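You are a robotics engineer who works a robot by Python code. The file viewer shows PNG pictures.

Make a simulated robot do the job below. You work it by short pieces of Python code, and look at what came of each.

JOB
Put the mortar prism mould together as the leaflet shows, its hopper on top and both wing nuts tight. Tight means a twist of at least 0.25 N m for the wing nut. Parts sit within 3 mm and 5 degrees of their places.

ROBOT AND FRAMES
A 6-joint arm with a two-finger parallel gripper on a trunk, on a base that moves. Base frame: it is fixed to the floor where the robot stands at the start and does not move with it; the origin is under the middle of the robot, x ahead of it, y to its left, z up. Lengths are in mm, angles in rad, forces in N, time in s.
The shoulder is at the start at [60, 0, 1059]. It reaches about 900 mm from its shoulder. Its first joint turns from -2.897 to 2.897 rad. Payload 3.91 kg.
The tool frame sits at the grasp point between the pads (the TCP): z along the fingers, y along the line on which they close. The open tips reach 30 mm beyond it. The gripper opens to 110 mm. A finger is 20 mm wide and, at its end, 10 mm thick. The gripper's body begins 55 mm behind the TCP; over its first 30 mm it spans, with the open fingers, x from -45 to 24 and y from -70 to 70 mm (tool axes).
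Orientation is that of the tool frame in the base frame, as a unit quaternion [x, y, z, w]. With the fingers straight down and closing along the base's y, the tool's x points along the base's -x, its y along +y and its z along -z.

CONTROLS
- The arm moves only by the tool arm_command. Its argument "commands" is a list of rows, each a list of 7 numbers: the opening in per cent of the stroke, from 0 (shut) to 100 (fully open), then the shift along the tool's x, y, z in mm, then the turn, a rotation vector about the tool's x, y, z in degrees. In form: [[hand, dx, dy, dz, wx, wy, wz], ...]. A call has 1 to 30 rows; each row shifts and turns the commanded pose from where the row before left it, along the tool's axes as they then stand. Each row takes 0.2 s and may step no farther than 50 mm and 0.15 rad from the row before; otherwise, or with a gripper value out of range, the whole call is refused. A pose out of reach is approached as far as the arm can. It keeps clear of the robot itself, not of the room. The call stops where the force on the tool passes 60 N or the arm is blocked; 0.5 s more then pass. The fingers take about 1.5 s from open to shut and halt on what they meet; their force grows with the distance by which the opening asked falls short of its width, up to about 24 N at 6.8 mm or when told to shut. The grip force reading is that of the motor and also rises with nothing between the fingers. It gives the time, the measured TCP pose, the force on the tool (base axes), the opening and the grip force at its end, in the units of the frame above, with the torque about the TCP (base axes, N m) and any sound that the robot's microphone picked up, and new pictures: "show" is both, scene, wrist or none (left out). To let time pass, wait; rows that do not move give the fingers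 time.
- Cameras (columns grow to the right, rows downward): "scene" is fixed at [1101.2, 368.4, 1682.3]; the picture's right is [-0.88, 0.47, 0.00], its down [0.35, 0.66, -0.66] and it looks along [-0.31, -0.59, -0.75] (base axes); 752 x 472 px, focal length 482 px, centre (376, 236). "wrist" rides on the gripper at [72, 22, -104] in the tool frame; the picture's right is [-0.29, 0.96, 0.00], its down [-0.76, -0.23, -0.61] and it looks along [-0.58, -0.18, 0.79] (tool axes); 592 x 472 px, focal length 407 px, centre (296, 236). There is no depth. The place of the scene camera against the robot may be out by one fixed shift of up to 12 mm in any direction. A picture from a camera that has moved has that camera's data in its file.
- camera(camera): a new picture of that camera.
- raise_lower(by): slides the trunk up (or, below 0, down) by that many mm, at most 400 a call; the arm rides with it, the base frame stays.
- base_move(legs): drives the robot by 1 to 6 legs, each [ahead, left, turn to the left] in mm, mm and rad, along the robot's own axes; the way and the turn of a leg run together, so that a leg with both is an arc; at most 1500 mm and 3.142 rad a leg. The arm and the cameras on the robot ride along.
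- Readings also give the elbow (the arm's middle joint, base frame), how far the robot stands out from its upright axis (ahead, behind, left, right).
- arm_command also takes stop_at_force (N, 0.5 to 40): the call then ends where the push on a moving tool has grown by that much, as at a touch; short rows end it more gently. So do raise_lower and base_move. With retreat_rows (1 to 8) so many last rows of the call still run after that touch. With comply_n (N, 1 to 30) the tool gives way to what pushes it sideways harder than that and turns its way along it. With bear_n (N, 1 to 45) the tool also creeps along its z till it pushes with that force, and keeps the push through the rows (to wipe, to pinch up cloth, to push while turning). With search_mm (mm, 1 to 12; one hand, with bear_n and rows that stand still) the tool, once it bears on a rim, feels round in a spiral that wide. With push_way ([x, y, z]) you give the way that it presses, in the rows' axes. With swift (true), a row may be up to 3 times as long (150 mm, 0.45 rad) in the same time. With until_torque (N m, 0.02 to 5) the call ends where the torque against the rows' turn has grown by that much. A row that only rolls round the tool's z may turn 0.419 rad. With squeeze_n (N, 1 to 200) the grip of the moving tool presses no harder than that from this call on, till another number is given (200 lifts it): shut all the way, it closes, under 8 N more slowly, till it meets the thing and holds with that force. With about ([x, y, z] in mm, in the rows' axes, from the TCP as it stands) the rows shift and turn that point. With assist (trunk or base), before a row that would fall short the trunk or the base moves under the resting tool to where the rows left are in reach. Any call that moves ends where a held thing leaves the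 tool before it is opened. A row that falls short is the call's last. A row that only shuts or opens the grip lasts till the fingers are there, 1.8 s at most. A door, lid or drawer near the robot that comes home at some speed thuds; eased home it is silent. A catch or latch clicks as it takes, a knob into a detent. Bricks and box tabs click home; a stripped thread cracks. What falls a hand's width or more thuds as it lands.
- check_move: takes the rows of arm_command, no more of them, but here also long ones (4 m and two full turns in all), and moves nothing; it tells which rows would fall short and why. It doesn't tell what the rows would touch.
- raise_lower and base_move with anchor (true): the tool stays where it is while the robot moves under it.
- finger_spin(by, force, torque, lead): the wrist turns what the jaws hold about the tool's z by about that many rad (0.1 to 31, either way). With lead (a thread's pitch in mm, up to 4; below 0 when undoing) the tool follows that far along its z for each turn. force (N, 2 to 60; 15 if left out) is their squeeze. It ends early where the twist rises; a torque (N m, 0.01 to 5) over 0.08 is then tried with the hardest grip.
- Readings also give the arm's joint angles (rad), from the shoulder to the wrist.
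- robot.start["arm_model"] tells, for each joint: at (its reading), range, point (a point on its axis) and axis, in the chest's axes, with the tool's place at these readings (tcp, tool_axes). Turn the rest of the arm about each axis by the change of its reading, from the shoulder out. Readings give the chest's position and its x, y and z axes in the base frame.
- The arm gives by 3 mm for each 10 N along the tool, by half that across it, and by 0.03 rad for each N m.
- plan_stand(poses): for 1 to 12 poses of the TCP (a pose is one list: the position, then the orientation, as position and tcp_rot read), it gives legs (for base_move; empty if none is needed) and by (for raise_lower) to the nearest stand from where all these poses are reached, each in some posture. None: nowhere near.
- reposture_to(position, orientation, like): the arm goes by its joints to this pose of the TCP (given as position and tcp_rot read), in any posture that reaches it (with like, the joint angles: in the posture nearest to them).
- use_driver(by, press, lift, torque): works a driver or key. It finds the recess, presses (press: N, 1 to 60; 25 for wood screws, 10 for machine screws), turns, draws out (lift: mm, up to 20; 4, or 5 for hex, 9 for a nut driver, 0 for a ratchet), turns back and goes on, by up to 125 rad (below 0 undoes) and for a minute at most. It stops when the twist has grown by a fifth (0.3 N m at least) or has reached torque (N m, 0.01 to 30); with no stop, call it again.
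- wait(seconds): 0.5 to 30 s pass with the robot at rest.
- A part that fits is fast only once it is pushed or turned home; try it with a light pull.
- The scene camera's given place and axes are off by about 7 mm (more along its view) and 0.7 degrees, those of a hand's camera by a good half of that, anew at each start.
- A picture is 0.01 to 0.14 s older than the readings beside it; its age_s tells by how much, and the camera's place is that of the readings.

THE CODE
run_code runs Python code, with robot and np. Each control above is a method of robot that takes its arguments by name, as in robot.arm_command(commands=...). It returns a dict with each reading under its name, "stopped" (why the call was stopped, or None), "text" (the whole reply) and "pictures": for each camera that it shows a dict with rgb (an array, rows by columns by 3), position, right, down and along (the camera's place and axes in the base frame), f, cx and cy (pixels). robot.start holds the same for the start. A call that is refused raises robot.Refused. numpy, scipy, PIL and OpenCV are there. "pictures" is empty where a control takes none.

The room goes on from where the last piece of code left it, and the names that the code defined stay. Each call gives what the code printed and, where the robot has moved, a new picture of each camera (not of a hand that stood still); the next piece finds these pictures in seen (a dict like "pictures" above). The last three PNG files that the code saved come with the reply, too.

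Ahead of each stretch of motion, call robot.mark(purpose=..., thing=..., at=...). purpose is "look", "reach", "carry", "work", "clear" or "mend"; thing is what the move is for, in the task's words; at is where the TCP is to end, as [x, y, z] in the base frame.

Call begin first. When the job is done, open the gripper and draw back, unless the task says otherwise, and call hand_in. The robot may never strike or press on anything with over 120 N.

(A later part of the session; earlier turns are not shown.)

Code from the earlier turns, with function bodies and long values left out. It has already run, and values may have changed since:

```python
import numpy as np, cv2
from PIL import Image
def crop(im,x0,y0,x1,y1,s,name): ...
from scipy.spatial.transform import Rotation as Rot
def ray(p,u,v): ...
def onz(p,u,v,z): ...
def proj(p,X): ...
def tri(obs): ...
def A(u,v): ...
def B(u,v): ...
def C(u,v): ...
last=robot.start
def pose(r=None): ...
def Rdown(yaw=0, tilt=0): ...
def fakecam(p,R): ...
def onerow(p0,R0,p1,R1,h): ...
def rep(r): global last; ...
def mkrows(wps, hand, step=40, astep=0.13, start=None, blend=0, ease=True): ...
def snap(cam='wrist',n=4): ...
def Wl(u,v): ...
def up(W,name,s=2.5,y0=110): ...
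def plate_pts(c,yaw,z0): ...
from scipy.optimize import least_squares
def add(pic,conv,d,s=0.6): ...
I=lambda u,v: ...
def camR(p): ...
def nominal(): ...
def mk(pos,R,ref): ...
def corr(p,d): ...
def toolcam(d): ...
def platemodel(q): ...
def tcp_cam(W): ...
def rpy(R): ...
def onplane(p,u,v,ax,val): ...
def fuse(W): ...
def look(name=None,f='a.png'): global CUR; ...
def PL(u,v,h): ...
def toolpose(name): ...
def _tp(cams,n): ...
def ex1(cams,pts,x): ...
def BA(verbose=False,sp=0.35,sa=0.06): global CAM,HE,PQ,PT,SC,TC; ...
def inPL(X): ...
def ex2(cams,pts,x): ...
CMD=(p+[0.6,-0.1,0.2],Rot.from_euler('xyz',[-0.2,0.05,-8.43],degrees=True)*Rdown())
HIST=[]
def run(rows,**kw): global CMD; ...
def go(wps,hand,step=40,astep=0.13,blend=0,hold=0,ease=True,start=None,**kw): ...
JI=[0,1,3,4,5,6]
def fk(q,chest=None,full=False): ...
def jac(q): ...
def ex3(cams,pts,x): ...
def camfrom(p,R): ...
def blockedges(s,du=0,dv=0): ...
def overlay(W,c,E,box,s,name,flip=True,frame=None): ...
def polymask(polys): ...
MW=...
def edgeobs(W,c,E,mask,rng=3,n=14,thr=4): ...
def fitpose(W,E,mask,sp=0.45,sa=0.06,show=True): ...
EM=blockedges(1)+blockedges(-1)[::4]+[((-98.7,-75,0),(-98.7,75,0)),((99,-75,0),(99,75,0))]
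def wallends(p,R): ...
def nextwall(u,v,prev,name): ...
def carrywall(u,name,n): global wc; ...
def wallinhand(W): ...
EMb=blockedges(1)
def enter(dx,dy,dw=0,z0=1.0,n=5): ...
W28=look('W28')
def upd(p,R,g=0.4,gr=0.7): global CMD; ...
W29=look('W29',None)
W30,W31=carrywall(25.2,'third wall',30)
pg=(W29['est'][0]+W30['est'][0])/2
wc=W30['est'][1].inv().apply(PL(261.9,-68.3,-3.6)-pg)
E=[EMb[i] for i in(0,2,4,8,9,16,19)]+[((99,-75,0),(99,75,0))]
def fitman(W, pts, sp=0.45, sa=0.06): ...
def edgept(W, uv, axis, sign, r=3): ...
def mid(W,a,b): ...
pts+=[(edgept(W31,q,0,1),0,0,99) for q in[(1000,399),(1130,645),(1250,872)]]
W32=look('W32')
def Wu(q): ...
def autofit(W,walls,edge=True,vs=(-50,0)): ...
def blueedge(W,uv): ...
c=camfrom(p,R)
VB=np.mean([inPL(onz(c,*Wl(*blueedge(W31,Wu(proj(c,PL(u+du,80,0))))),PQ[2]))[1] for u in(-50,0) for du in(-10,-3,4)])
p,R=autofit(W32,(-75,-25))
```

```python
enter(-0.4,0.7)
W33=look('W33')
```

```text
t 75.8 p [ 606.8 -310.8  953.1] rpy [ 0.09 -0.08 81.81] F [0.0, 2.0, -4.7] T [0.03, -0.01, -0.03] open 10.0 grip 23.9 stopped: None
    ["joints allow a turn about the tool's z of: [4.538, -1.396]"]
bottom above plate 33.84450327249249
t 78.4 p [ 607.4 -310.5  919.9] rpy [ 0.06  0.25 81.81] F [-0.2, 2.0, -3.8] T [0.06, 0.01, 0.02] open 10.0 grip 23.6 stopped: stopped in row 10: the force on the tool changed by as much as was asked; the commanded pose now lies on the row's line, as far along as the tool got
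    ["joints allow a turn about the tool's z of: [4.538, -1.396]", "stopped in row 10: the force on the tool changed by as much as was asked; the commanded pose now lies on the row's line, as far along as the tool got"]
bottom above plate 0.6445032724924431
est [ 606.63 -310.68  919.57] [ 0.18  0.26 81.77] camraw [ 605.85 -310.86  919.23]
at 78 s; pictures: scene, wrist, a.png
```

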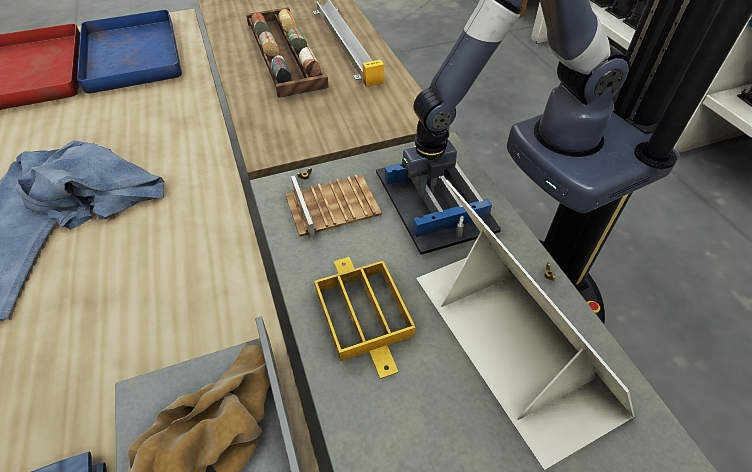

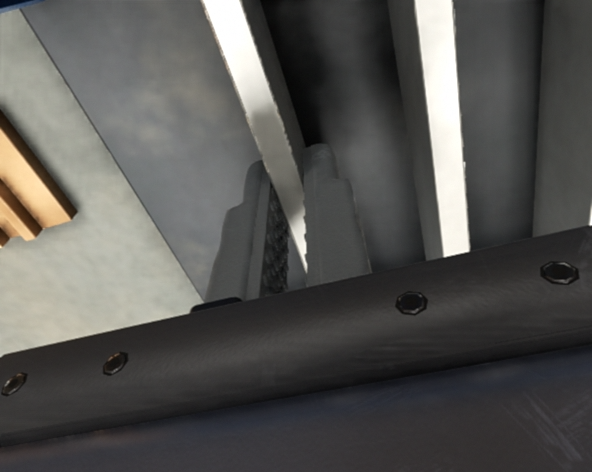

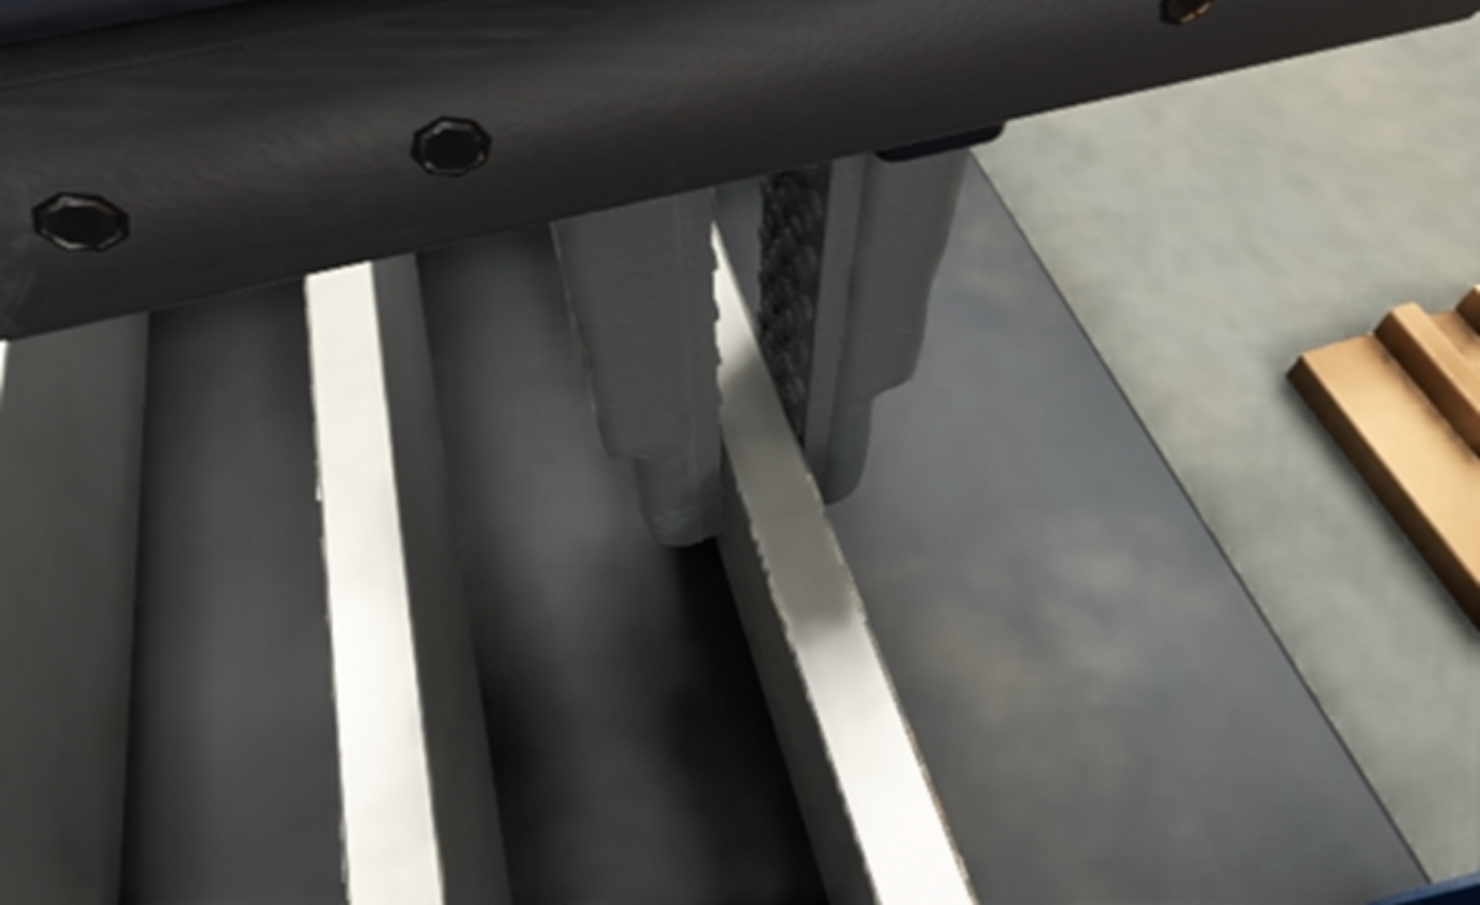

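```python
upd(*W33['est'],gr=1)
g=PL(309.8,-68.05,45.7);Rg=Rdown(PQ[3]+90.4)
print(robot.check_move(commands=[onerow(*CMD,np.r_[g[:2],992],Rg,24),onerow(np.r_[g[:2],992],Rg,g,Rg,24)])['text'])
nextwall(309.6,-67.6,'third wall','fourth wall')
W34=look('W34',None);upd(*W34['est'],g=0.15,gr=0)
pg=W34['est'][0];print(inPL(pg))
assert abs(inPL(pg)[0]-309.8)<2
run([[0,0,0,0,0,0,0]])
W35=look('W35','b.png')
Rw=Rdown(PQ[3]+90);tgt=PL(75.2,0,0)-Rw.apply([0,0,50])
robot.mark(purpose='carry',thing='fourth wall',at=tgt.tolist())
p,R=CMD
go([(np.r_[p[:2],990],R),(np.r_[tgt[:2],990],Rw),(tgt+[0,0,48.5],Rw)],0,step=25,blend=15,hold=2)
W36=look('W36');upd(*W36['est'],g=0,gr=0)
pg=(W34['est'][0]+W35['est'][0])/2;print(inPL(pg))
wc=W35['est'][1].inv().apply(PL(309.8,-68.05,-3.6)-pg);print(wc);wc[1]=0
p,R=autofit(W36,(-25,25),edge=False,vs=(0,50));print(p,rpy(R),wallends(p,R))
overlay(W36,camfrom(p,R),EM,(170,170,590,320),3.5,'c.png')
```

```text
actual-cmd [-0.3  -0.64  0.17] [-0.26  0.2   0.03]
every row is in reach
t 79.1 p [ 607.8 -310.4  919.2] rpy [ 0.01 -0.16 81.24] F [-0.6, 0.1, -0.2] T [0.01, 0.02, -0.01] open 27.0 grip 0.0 stopped: None
    ["joints allow a turn about the tool's z of: [4.538, -1.396]"]
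t 83.5 p [ 879.7 -415.2  916.6] rpy [-0.45 -0.52 81.81] F [0.4, -0.6, 0.0] T [-0.01, -0.01, -0.02] open 27.0 grip 0.1 stopped: None
    ["joints allow a turn about the tool's z of: [4.712, -1.222]"]
est [ 879.65 -415.11  916.77] [-0.44 -0.54 81.82] camraw [ 879.59 -415.02  916.93]
actual-cmd [0.56 0.67 0.89] [ 0.47 -0.51 -0.42]
[310.06 -66.85  46.59]
t 84.2 p [ 879.8 -414.8  916.7] rpy [-0.45 -0.52 81.98] F [0.5, 0.2, -0.5] T [0.01, 0.02, 0.06] open 9.9 grip 24.1 stopped: None
    ['mean force: [-0.32, -0.11, 0.19]', "joints allow a turn about the tool's z of: [4.712, -1.222]"]
est [ 879.32 -415.5   916.15] [-0.37 -0.49 81.9 ] camraw [ 878.83 -416.19  915.61]
t 88.3 p [ 655.6 -318.1  968.6] rpy [-0.45 -0.52 81.81] F [-0.3, -0.4, -4.5] T [-0.01, 0.0, 0.02] open 9.9 grip 24.3 stopped: None
    ['mean force: [0.02, 0.04, -5.26]', "joints allow a turn about the tool's z of: [4.538, -1.396]"]
est [ 655.54 -317.4   968.36] [-0.37 -0.49 81.83] camraw [ 655.48 -316.7   968.11]
actual-cmd [-1.12 -1.82 -0.32] [ 0.44 -0.43 -0.01]
[309.92 -67.07  46.29]
[ 1.41  0.44 49.87]
delta [-0.09  0.3   0.07  0.01 -0.   -0.  ] res [-0.23 -0.2   0.13  0.18  0.23 -0.1  -0.19  0.47 -0.25 -0.15 -0.  ]
[ 655.44 -317.1   968.42] [-0.37 -0.51 81.82] (array([ 74.51, -86.64,  47.62]), array([74.55, 81.36, 49.11]))
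at 88 s; pictures: scene, wrist, b.png, a.png, c.png
```

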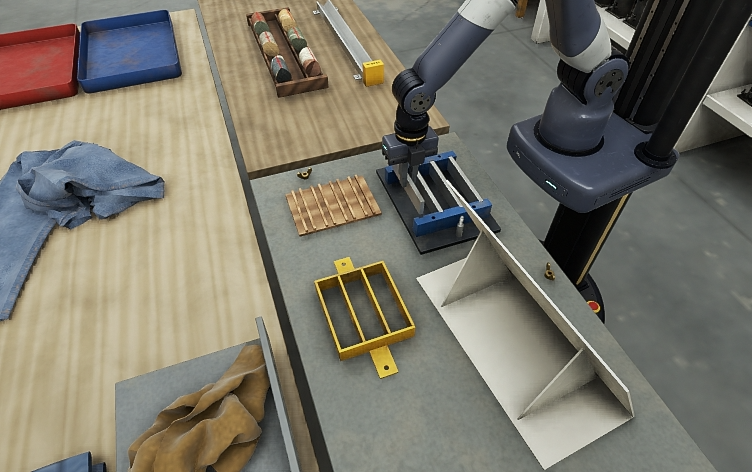

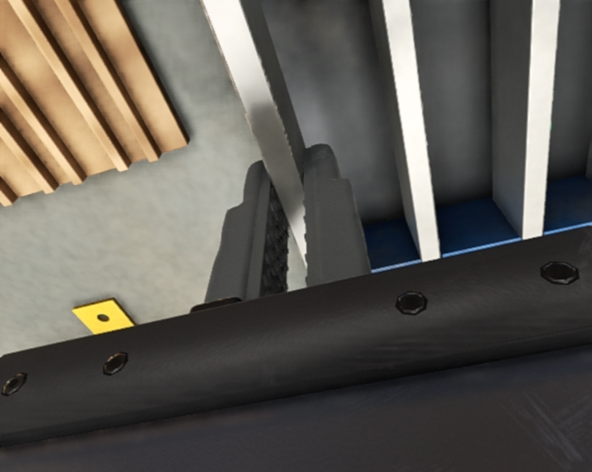

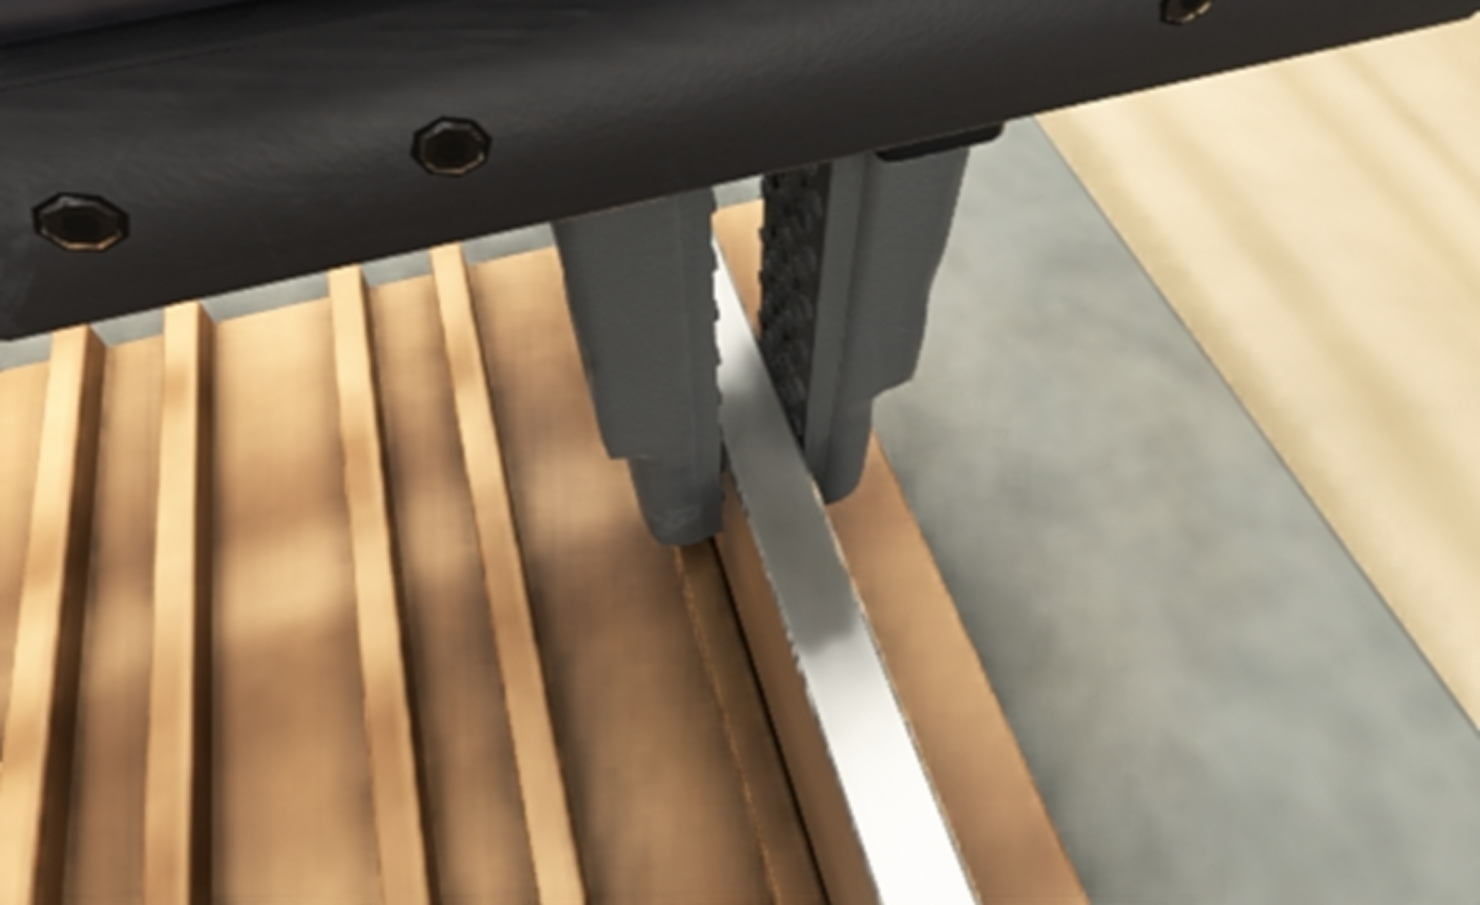

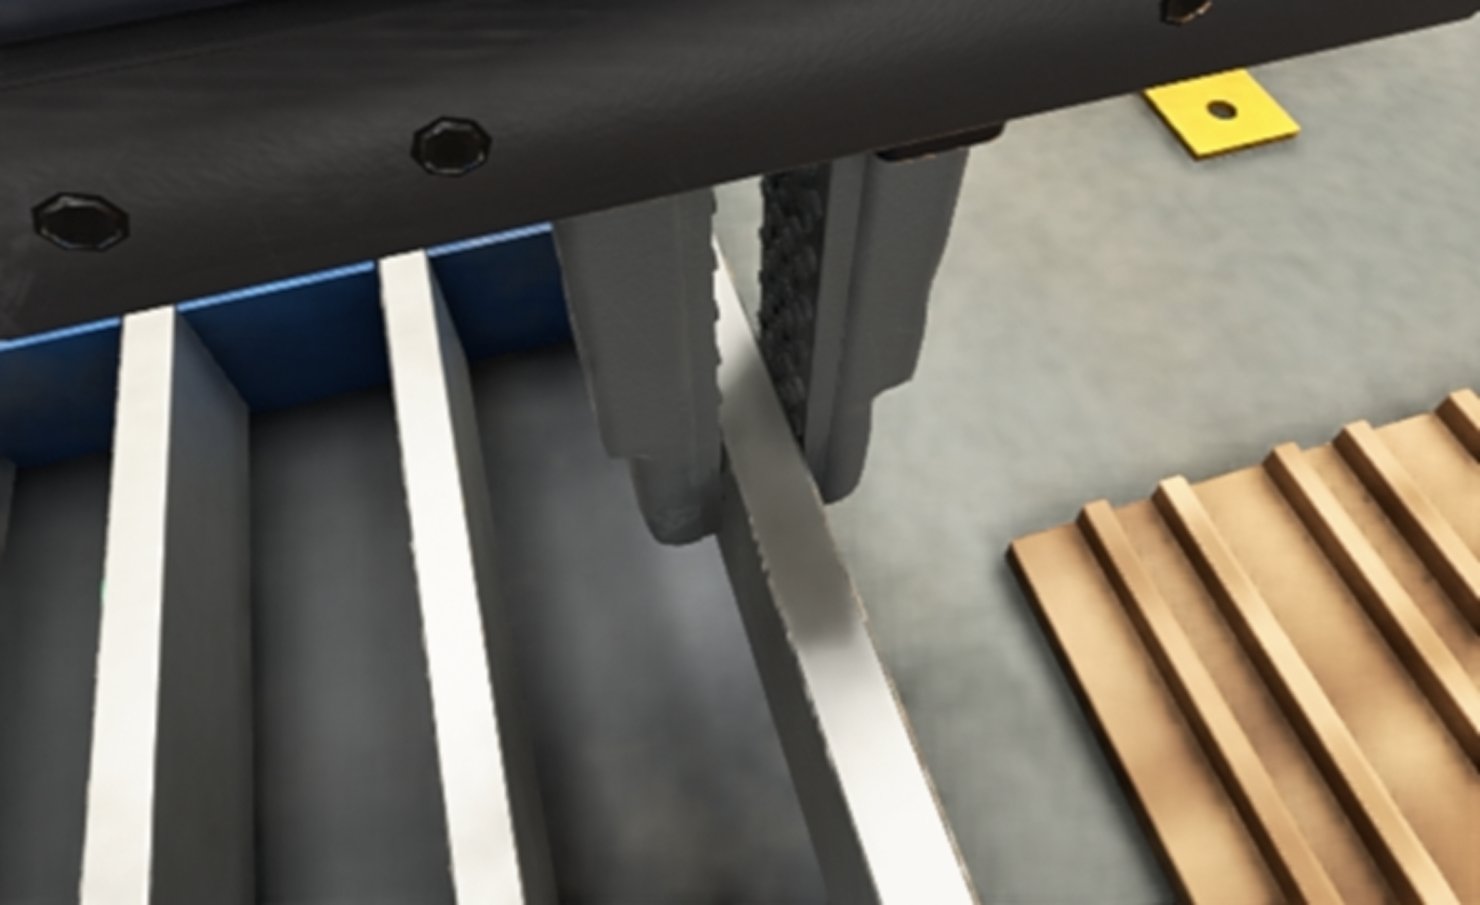

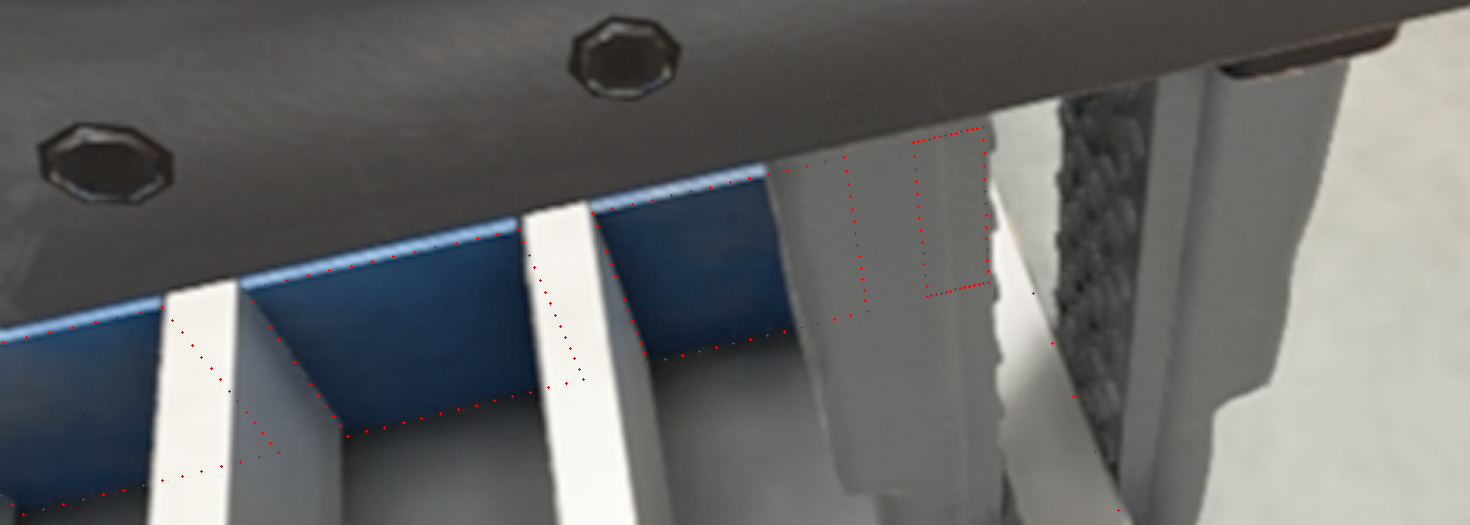

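```python
c=camfrom(pg,W35['est'][1]);rk=[inPL(onz(c,*Wl(*uv),PQ[2]-3.6)) for uv in [(260,312),(510,257),(735,205)]];print(rk)
wc[0]-=0.7*(np.mean([q[1] for q in rk])-0.65);print(wc)
a,b=wallends(p,R);m=(a+b)/2;print(m)
run([[0,0.85*(m[1]+0.1),0.7*(m[0]-75.2),3.5,0,0,0],[0,0,0,2.5,0,0,0]])
W37=look('W37')
p,R=autofit(W37,(-25,25),edge=False,vs=(0,50));a,b=wallends(p,R);m=(a+b)/2;print(p,rpy(R),a,b)
assert abs(m[1])<1.5 and abs(m[0]-75.2)<1.5
enter(0.7*(m[1]+0.1),0.7*(m[0]-75.2),dw=rpy(R)[2]-81.82)
W38=look('W38')
```

```text
[array([234.76,   1.9 ,  -3.6 ]), array([283.01,   1.76,  -3.6 ]), array([330.43,   2.31,  -3.6 ])]
[ 0.47  0.   49.87]
[74.53 -1.7  48.38]
t 89.2 p [ 656.3 -315.7  962.1] rpy [-0.45 -0.52 81.81] F [-0.7, 0.2, -5.8] T [0.0, 0.01, 0.02] open 9.9 grip 23.5 stopped: None
    ["joints allow a turn about the tool's z of: [4.538, -1.396]"]
est [ 655.67 -315.79  962.14] [-0.39 -0.58 81.83] camraw [ 655.05 -315.87  962.19]
delta [ 0.47  0.25 -0.04  0.01 -0.02 -0.  ] res [-0.26 -0.25 -0.07  0.1   0.15  0.15 -0.28  0.16 -0.23 -0.05 -0.01]
[ 656.14 -315.53  962.11] [-0.4  -0.59 81.83] [ 75.02 -83.98  41.19] [75.03 84.01 42.93]
t 90.9 p [ 656.4 -315.2  954.6] rpy [-0.46 -0.36 81.73] F [-3.2, 0.5, -5.2] T [0.04, 0.08, 0.19] open 9.9 grip 23.9 stopped: None
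    ["joints allow a turn about the tool's z of: [4.538, -1.396]"]
bottom above plate 34.552161407332505
t 93.5 p [ 658.1 -314.9  921.8] rpy [-0.05 -0.41 81.89] F [-3.2, -0.6, -3.8] T [-0.01, 0.13, 0.03] open 9.9 grip 24.2 stopped: stopped in row 11: the force on the tool changed by as much as was asked; the commanded pose now lies on the row's line, as far along as the tool got
    ["joints allow a turn about the tool's z of: [4.538, -1.396]", "stopped in row 11: the force on the tool changed by as much as was asked; the commanded pose now lies on the row's line, as far along as the tool got"]
bottom above plate 1.7521614073324372
est [ 657.1  -314.47  921.39] [-0.03 -0.45 81.75] camraw [ 656.09 -314.03  920.97]
at 93 s; pictures: scene, wrist, a.png
```

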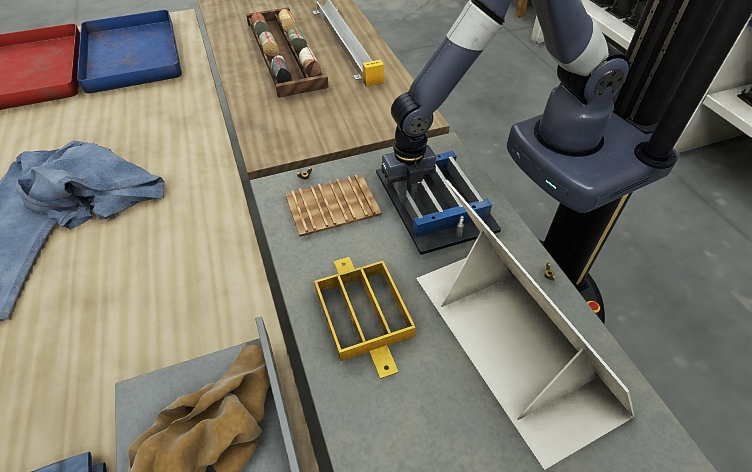

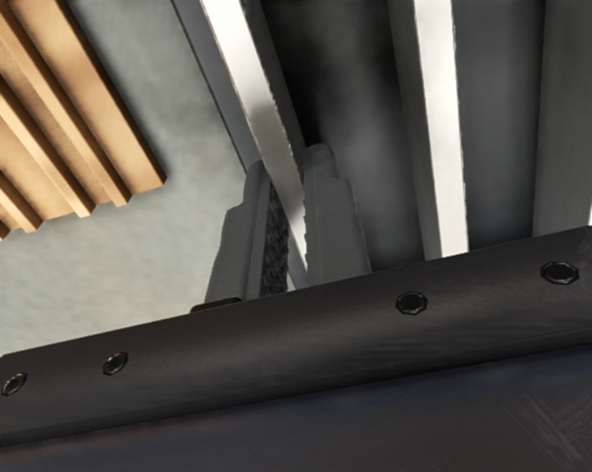

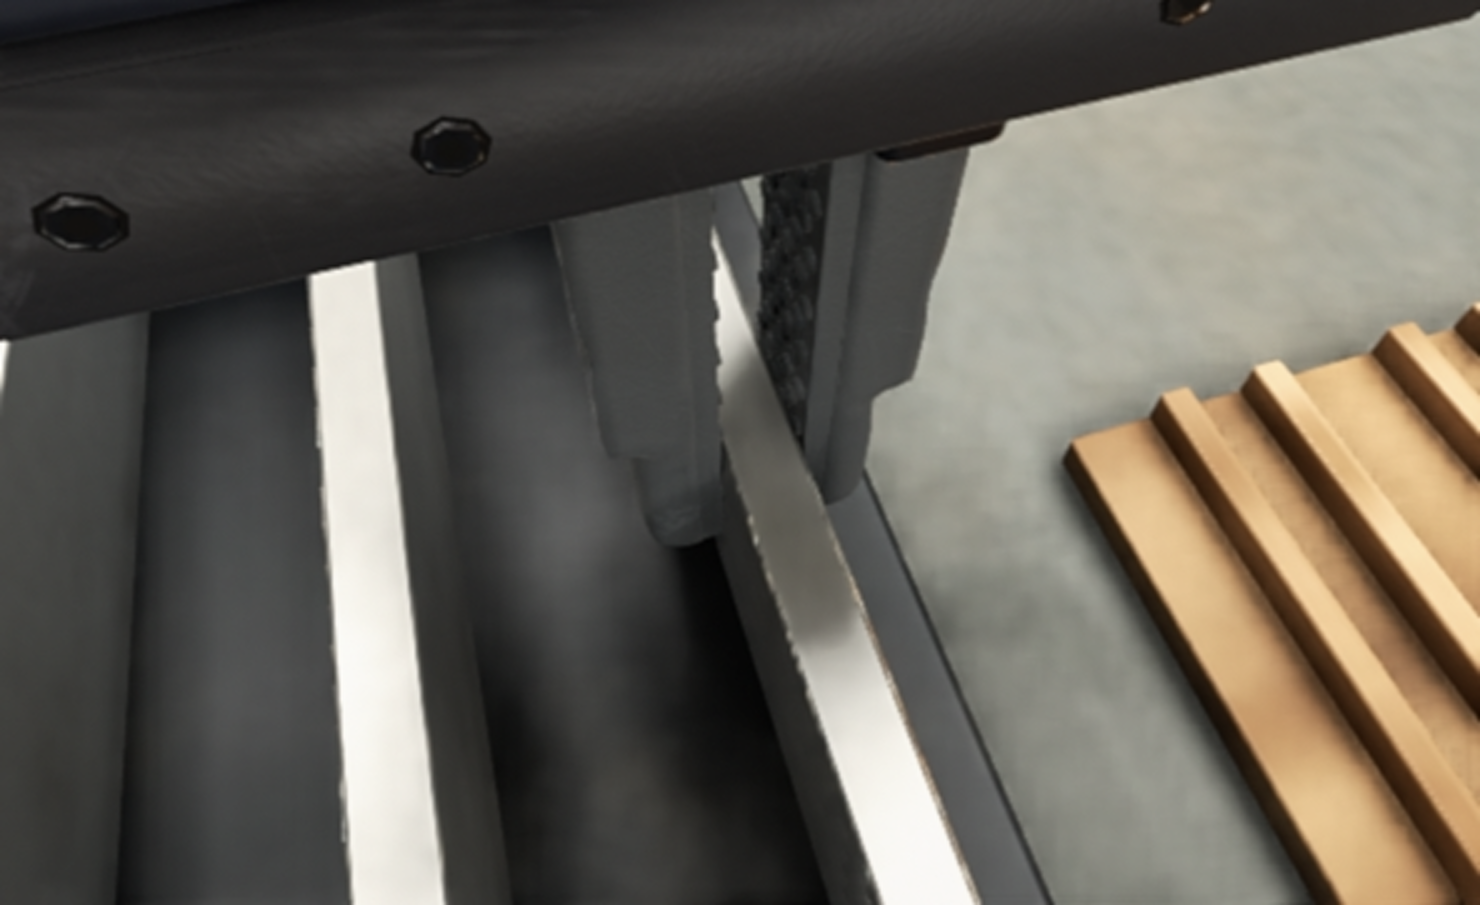

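```python
def ik(p,R,q=None):
    q=np.array(q if q is not None else last['joint angles'],float)
    for it in range(100):
        p0,R0=fk(q);e=np.r_[p-p0,(R*R0.inv()).as_rotvec()]
        dq=np.linalg.solve(jac(q),e);q[JI]+=dq*min(1,0.2/np.abs(dq).max())
        if np.abs(dq).max()<1e-6:break
    return q
Ltr=PT['L_tr'];Lbr=onz(CAM['W1'],*Wl(1146,832),862);print(Ltr,Lbr)
Ltl=Ltr+[12,420,0];Lbl=Lbr+[12,420,0]
BOARD=np.array([(Lbr*(1-s)+Ltr*s)*(1-t)+(Lbl*(1-s)+Ltl*s)*t for s in np.linspace(0,1,100) for t in np.linspace(0,1,100)])
def segd(a,b,P=BOARD):
    t=np.clip((P-a)@(b-a)/((b-a)@(b-a)),0,1);return np.linalg.norm(P-a-t[:,None]*(b-a),axis=1).min()
def clear(p,R):
    q=ik(np.array(p,float),R);_,_,pts,_=fk(q,full=True)
    return q.round(2),round(segd(pts[3],pts[4])),round(segd(pts[4],np.array(p,float)))
add('W36',Wl,dict(H_hr=(1221,110)));add('W31',Wl,dict(H_hr=(1370,77)))
zh=PT['H_hr'][2]
print([onz(CAM['W13'],*Wl(*uv),zh) for uv in[(314,403),(372,397),(425,300),(84,369),(443,472),(57,557)]])
hl=onz(CAM['S0'],*B(578,766),zh);hr=PT['H_hr'];print(hl,hr,np.linalg.norm(hl-hr),np.degrees(np.arctan2(*(hl-hr)[1::-1])))
for tilt in(0,15,20,25):
    for z in(900,960,990): print(tilt,z,clear((878,-110,z),Rdown(82.6,tilt)))
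Sx=snap('scene');_,_,pts,_=fk(np.array(last['joint angles']),full=True)
im=cv2.resize(Sx['rgb'][0:220,360:640],None,fx=4.5,fy=4.5,interpolation=cv2.INTER_CUBIC)
for t in np.linspace(0,1,5):
    X=pts[3]*(1-t)+pts[4]*t;q=(proj(CAM['S0'],X)-[360,0]+.5)*4.5;d=(X-CAM['S0']['position'])@CAM['S0']['along']
    cv2.circle(im,tuple(np.int32(q)),int(40*482/d*4.5),(255,0,0),1)
Image.fromarray(im).save('a.png')
```

```text
[ 702.61 -123.62 1123.55] [ 551.9  -118.99  862.  ]
[array([ 863.57, -225.51,  863.09]), array([ 861.05, -234.65,  863.09]), array([ 878.03, -247.08,  863.09]), array([ 885.58, -190.17,  863.09]), array([ 842.62, -242.57,  863.09]), array([ 850.65, -185.71,  863.09])]
[896.82  22.81 863.09] [ 862.48 -230.03  863.09] 255.16883046767552 82.26578133408688
0 900 (array([-0.22,  1.33,  0.  ,  0.62,  0.  ,  1.19, -1.22]), 54, 176)
0 960 (array([-0.22,  1.24,  0.  ,  0.62,  0.  ,  1.28, -1.22]), 93, 175)
0 990 (array([-0.22,  1.2 ,  0.  ,  0.61,  0.  ,  1.33, -1.22]), 114, 175)
15 900 (array([-0.14,  1.29,  0.  ,  0.73,  0.29,  1.06, -1.43]), 79, 175)
15 960 (array([-0.14,  1.19,  0.  ,  0.74,  0.28,  1.15, -1.4 ]), 109, 172)
15 990 (array([-0.14,  1.15,  0.  ,  0.73,  0.27,  1.2 , -1.39]), 127, 172)
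20 900 (array([-0.12,  1.29,  0.  ,  0.75,  0.39,  1.04, -1.51]), 88, 178)
20 960 (array([-0.12,  1.19,  0.  ,  0.77,  0.38,  1.13, -1.48]), 115, 174)
20 990 (array([-0.12,  1.15,  0.  ,  0.76,  0.37,  1.17, -1.46]), 131, 173)
25 900 (array([-0.09,  1.29,  0.  ,  0.77,  0.5 ,  1.03, -1.6 ]), 96, 183)
25 960 (array([-0.09,  1.19,  0.  ,  0.79,  0.48,  1.11, -1.55]), 120, 176)
25 990 (array([-0.09,  1.14,  0.  ,  0.79,  0.47,  1.15, -1.53]), 136, 174)
at 93 s; pictures: a.png
```

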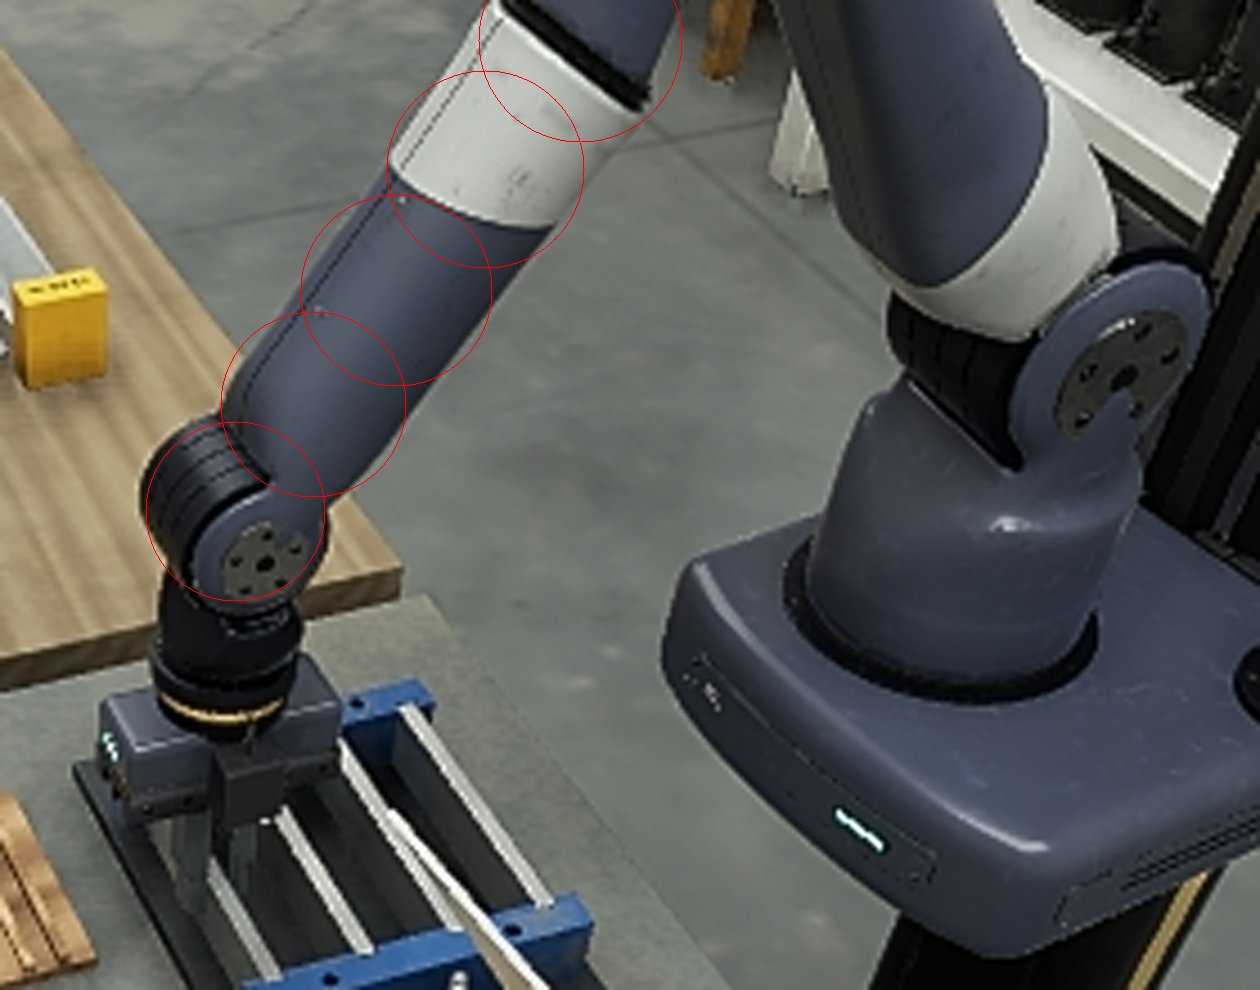

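```python
upd(*W38['est'],g=0.5,gr=0.8)
p,R=CMD
robot.mark(purpose='clear',thing='fourth wall',at=(p+[0,0,45]).tolist())
run([[0,0,0,1.5,0,0,0],[24,0,0,0,0,0,0]])
W39=look('W39',None);upd(*W39['est'],g=0.5,gr=0.5)
p,R=CMD
hc0=np.array([879.6,-103.4,0]);yH=82.5;ev=np.array([np.cos(np.radians(yH)),np.sin(np.radians(yH)),0])
gH=hc0-5*ev+[0,0,899];RH=Rdown(yH,15)
robot.mark(purpose='reach',thing='hopper',at=gH.tolist())
wp=[(np.r_[p[:2],975],R,24),((820,-210,985),RH,68),(gH+[0,0,66],RH,68)]
for t in np.linspace(0,1,5): print(clear(np.array(wp[0][0])*(1-t)+t*np.array(wp[1][0]),Rdown(yH,15*t))[1:],clear(np.array(wp[1][0])*(1-t)+t*np.array(wp[2][0]),RH)[1:])
go(wp,68,step=28,blend=20,hold=1)
W40=look('W40');upd(*W40['est'],g=0.3,gr=0.3)
```

```text
actual-cmd [-0.33 -0.07  0.09] [ 0.44 -0.09 -0.08]
t 94.1 p [ 657.3 -315.8  917.7] rpy [-0.55 -0.28 81.89] F [0.0, 0.4, 0.2] T [-0.02, -0.02, 0.02] open 26.9 grip 0.1 stopped: None
    ["joints allow a turn about the tool's z of: [4.538, -1.396]"]
est [ 656.49 -315.82  918.04] [-0.5  -0.27 81.86] camraw [ 655.68 -315.84  918.38]
actual-cmd [-0.77 -1.4  -1.8 ] [-0.16 -0.46  0.09]
(205, 193) (173, 165)
(188, 173) (157, 160)
(179, 160) (141, 160)
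(176, 156) (126, 164)
(173, 165) (111, 173)
t 98.5 p [ 879.9 -110.5  966.4] rpy [ -0.37 -15.09  82.28] F [-0.1, 0.5, -0.4] T [-0.02, 0.03, 0.01] open 75.0 grip 0.0 stopped: None
    ["joints allow a turn about the tool's z of: [4.363, -1.571]"]
est [ 879.91 -109.96  965.92] [ -0.35 -15.06  82.28] camraw [ 879.92 -109.42  965.43]
actual-cmd [ 0.96 -1.6   0.92] [ 0.02 -0.34 -0.31]
at 99 s; pictures: scene, wrist, a.png
```

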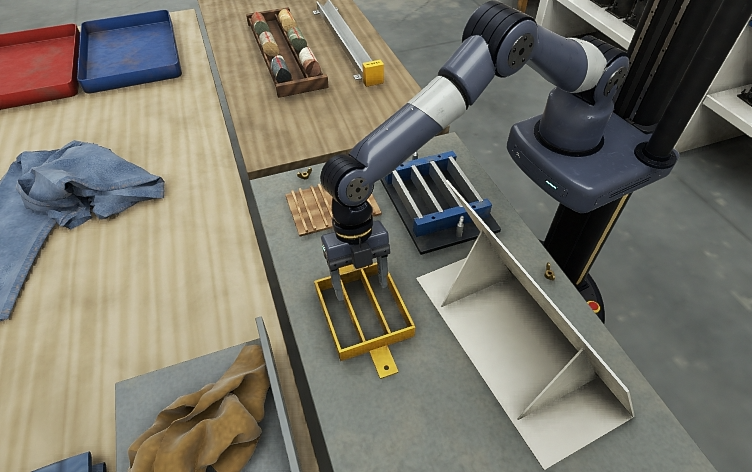

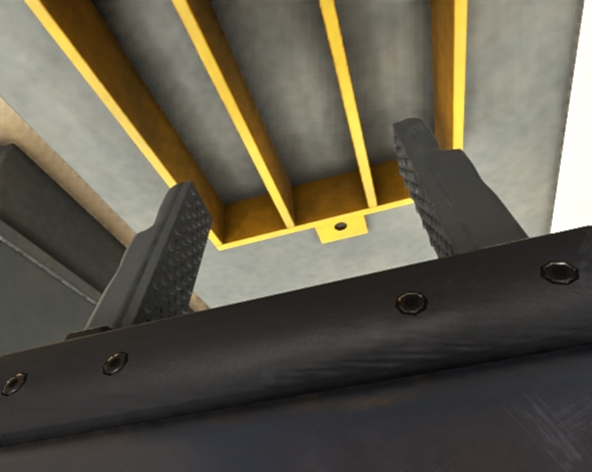

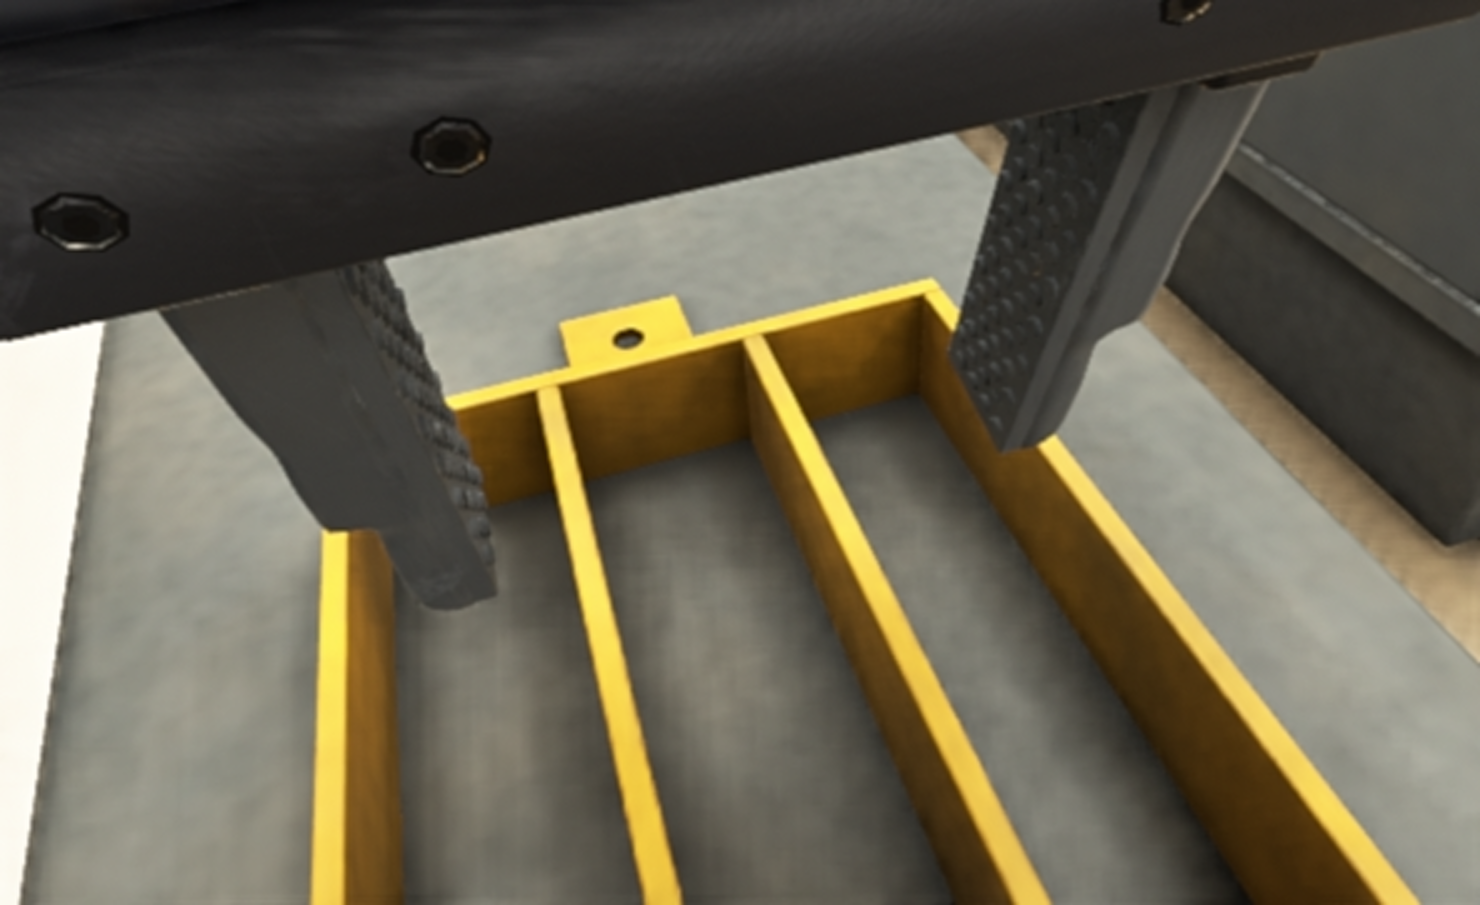

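```python
c=camfrom(*W40['est'])
hl=onz(c,*Wl(628,338.5),zh);print(hl,np.linalg.norm(hl-hr),np.degrees(np.arctan2(*(hl-hr)[1::-1])))
print(tri([(c,*Wl(932,279)),(CAM['W3'],*Wl(461,636)),(CAM['S0'],*B(298,672))]))
hc0=(hl+hr)/2;yH=np.degrees(np.arctan2(*(hl-hr)[1::-1]));RHf=Rot.from_euler('z',yH-90,degrees=True)
for z in(893,895):
    print([RHf.inv().apply(onz(c,*Wl(*uv),z)-hc0)[:2] for uv in[(932,279),(921,293),(548,387),(753,337),(662,900),(1028,900),(328,900),(335,540),(1393,900)]])
print([RHf.inv().apply(onz(c,*Wl(*uv),860)-hc0)[:2] for uv in[(921,394),(750,440),(403,900),(1250,900)]])
ev=RHf.apply([0,1,0]);gH=np.r_[hc0[:2],899]-5*ev;RH=Rdown(yH,15);print(gH)
go([(gH,RH)],68,step=22,hold=1)
W41=look('W41','b.png')
run([[0,0,0,0,0,0,0]])
W42=look('W42');upd(*W42['est'],g=0.3,gr=0.3)
```

```text
[896.26  22.74 863.09] 255.02384656402558 82.38788938324507
(array([964.13, -30.21, 894.31]), [array([-0.6,  0.9]), array([-0.1, -0.4]), array([-0., -0.])])
[array([74.36, 84.86]), array([69.38, 80.6 ]), array([-24.61,  80.26]), array([25.21, 79.84]), array([-24.93, -36.48]), array([ 24.5, -52.9]), array([-72.2 , -20.77]), array([-72.27,  50.31]), array([ 71.5 , -68.52])]
[array([73.14, 82.46]), array([68.23, 78.26]), array([-24.56,  77.92]), array([24.61, 77.51]), array([-24.88, -37.32]), array([ 23.92, -53.54]), array([-71.55, -21.81]), array([-71.62,  48.36]), array([ 70.32, -68.96])]
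[array([69.92, 78.78]), array([21.83, 78.78]), array([-69.86,  -7.88]), array([ 69.05, -54.04])]
[ 878.71 -108.6   899.  ]
t 100.1 p [ 880.6 -110.7  900.2] rpy [ -0.3  -14.99  82.36] F [-0.4, 0.2, -0.5] T [0.02, 0.01, 0.02] open 75.0 grip 0.1 stopped: None
    ["joints allow a turn about the tool's z of: [4.363, -1.571]"]
est [ 879.19 -109.65  900.6 ] [ -0.32 -15.01  82.36] camraw [ 877.79 -108.6   901.  ]
t 101.2 p [ 880.5 -110.7  900.2] rpy [ -0.07 -14.91  82.4 ] F [2.1, -0.3, 0.1] T [-0.01, 0.32, 0.08] open 54.6 grip 24.1 stopped: None
    ['mean force: [-0.44, 0.03, 0.36]', "joints allow a turn about the tool's z of: [4.363, -1.571]"]
est [ 879.86 -109.88  899.55] [ -0.14 -14.89  82.36] camraw [ 879.21 -109.07  898.89]
actual-cmd [ 1.15 -1.28  0.55] [-0.13 -0.12 -0.07]
at 101 s; pictures: scene, wrist, b.png, a.png
```

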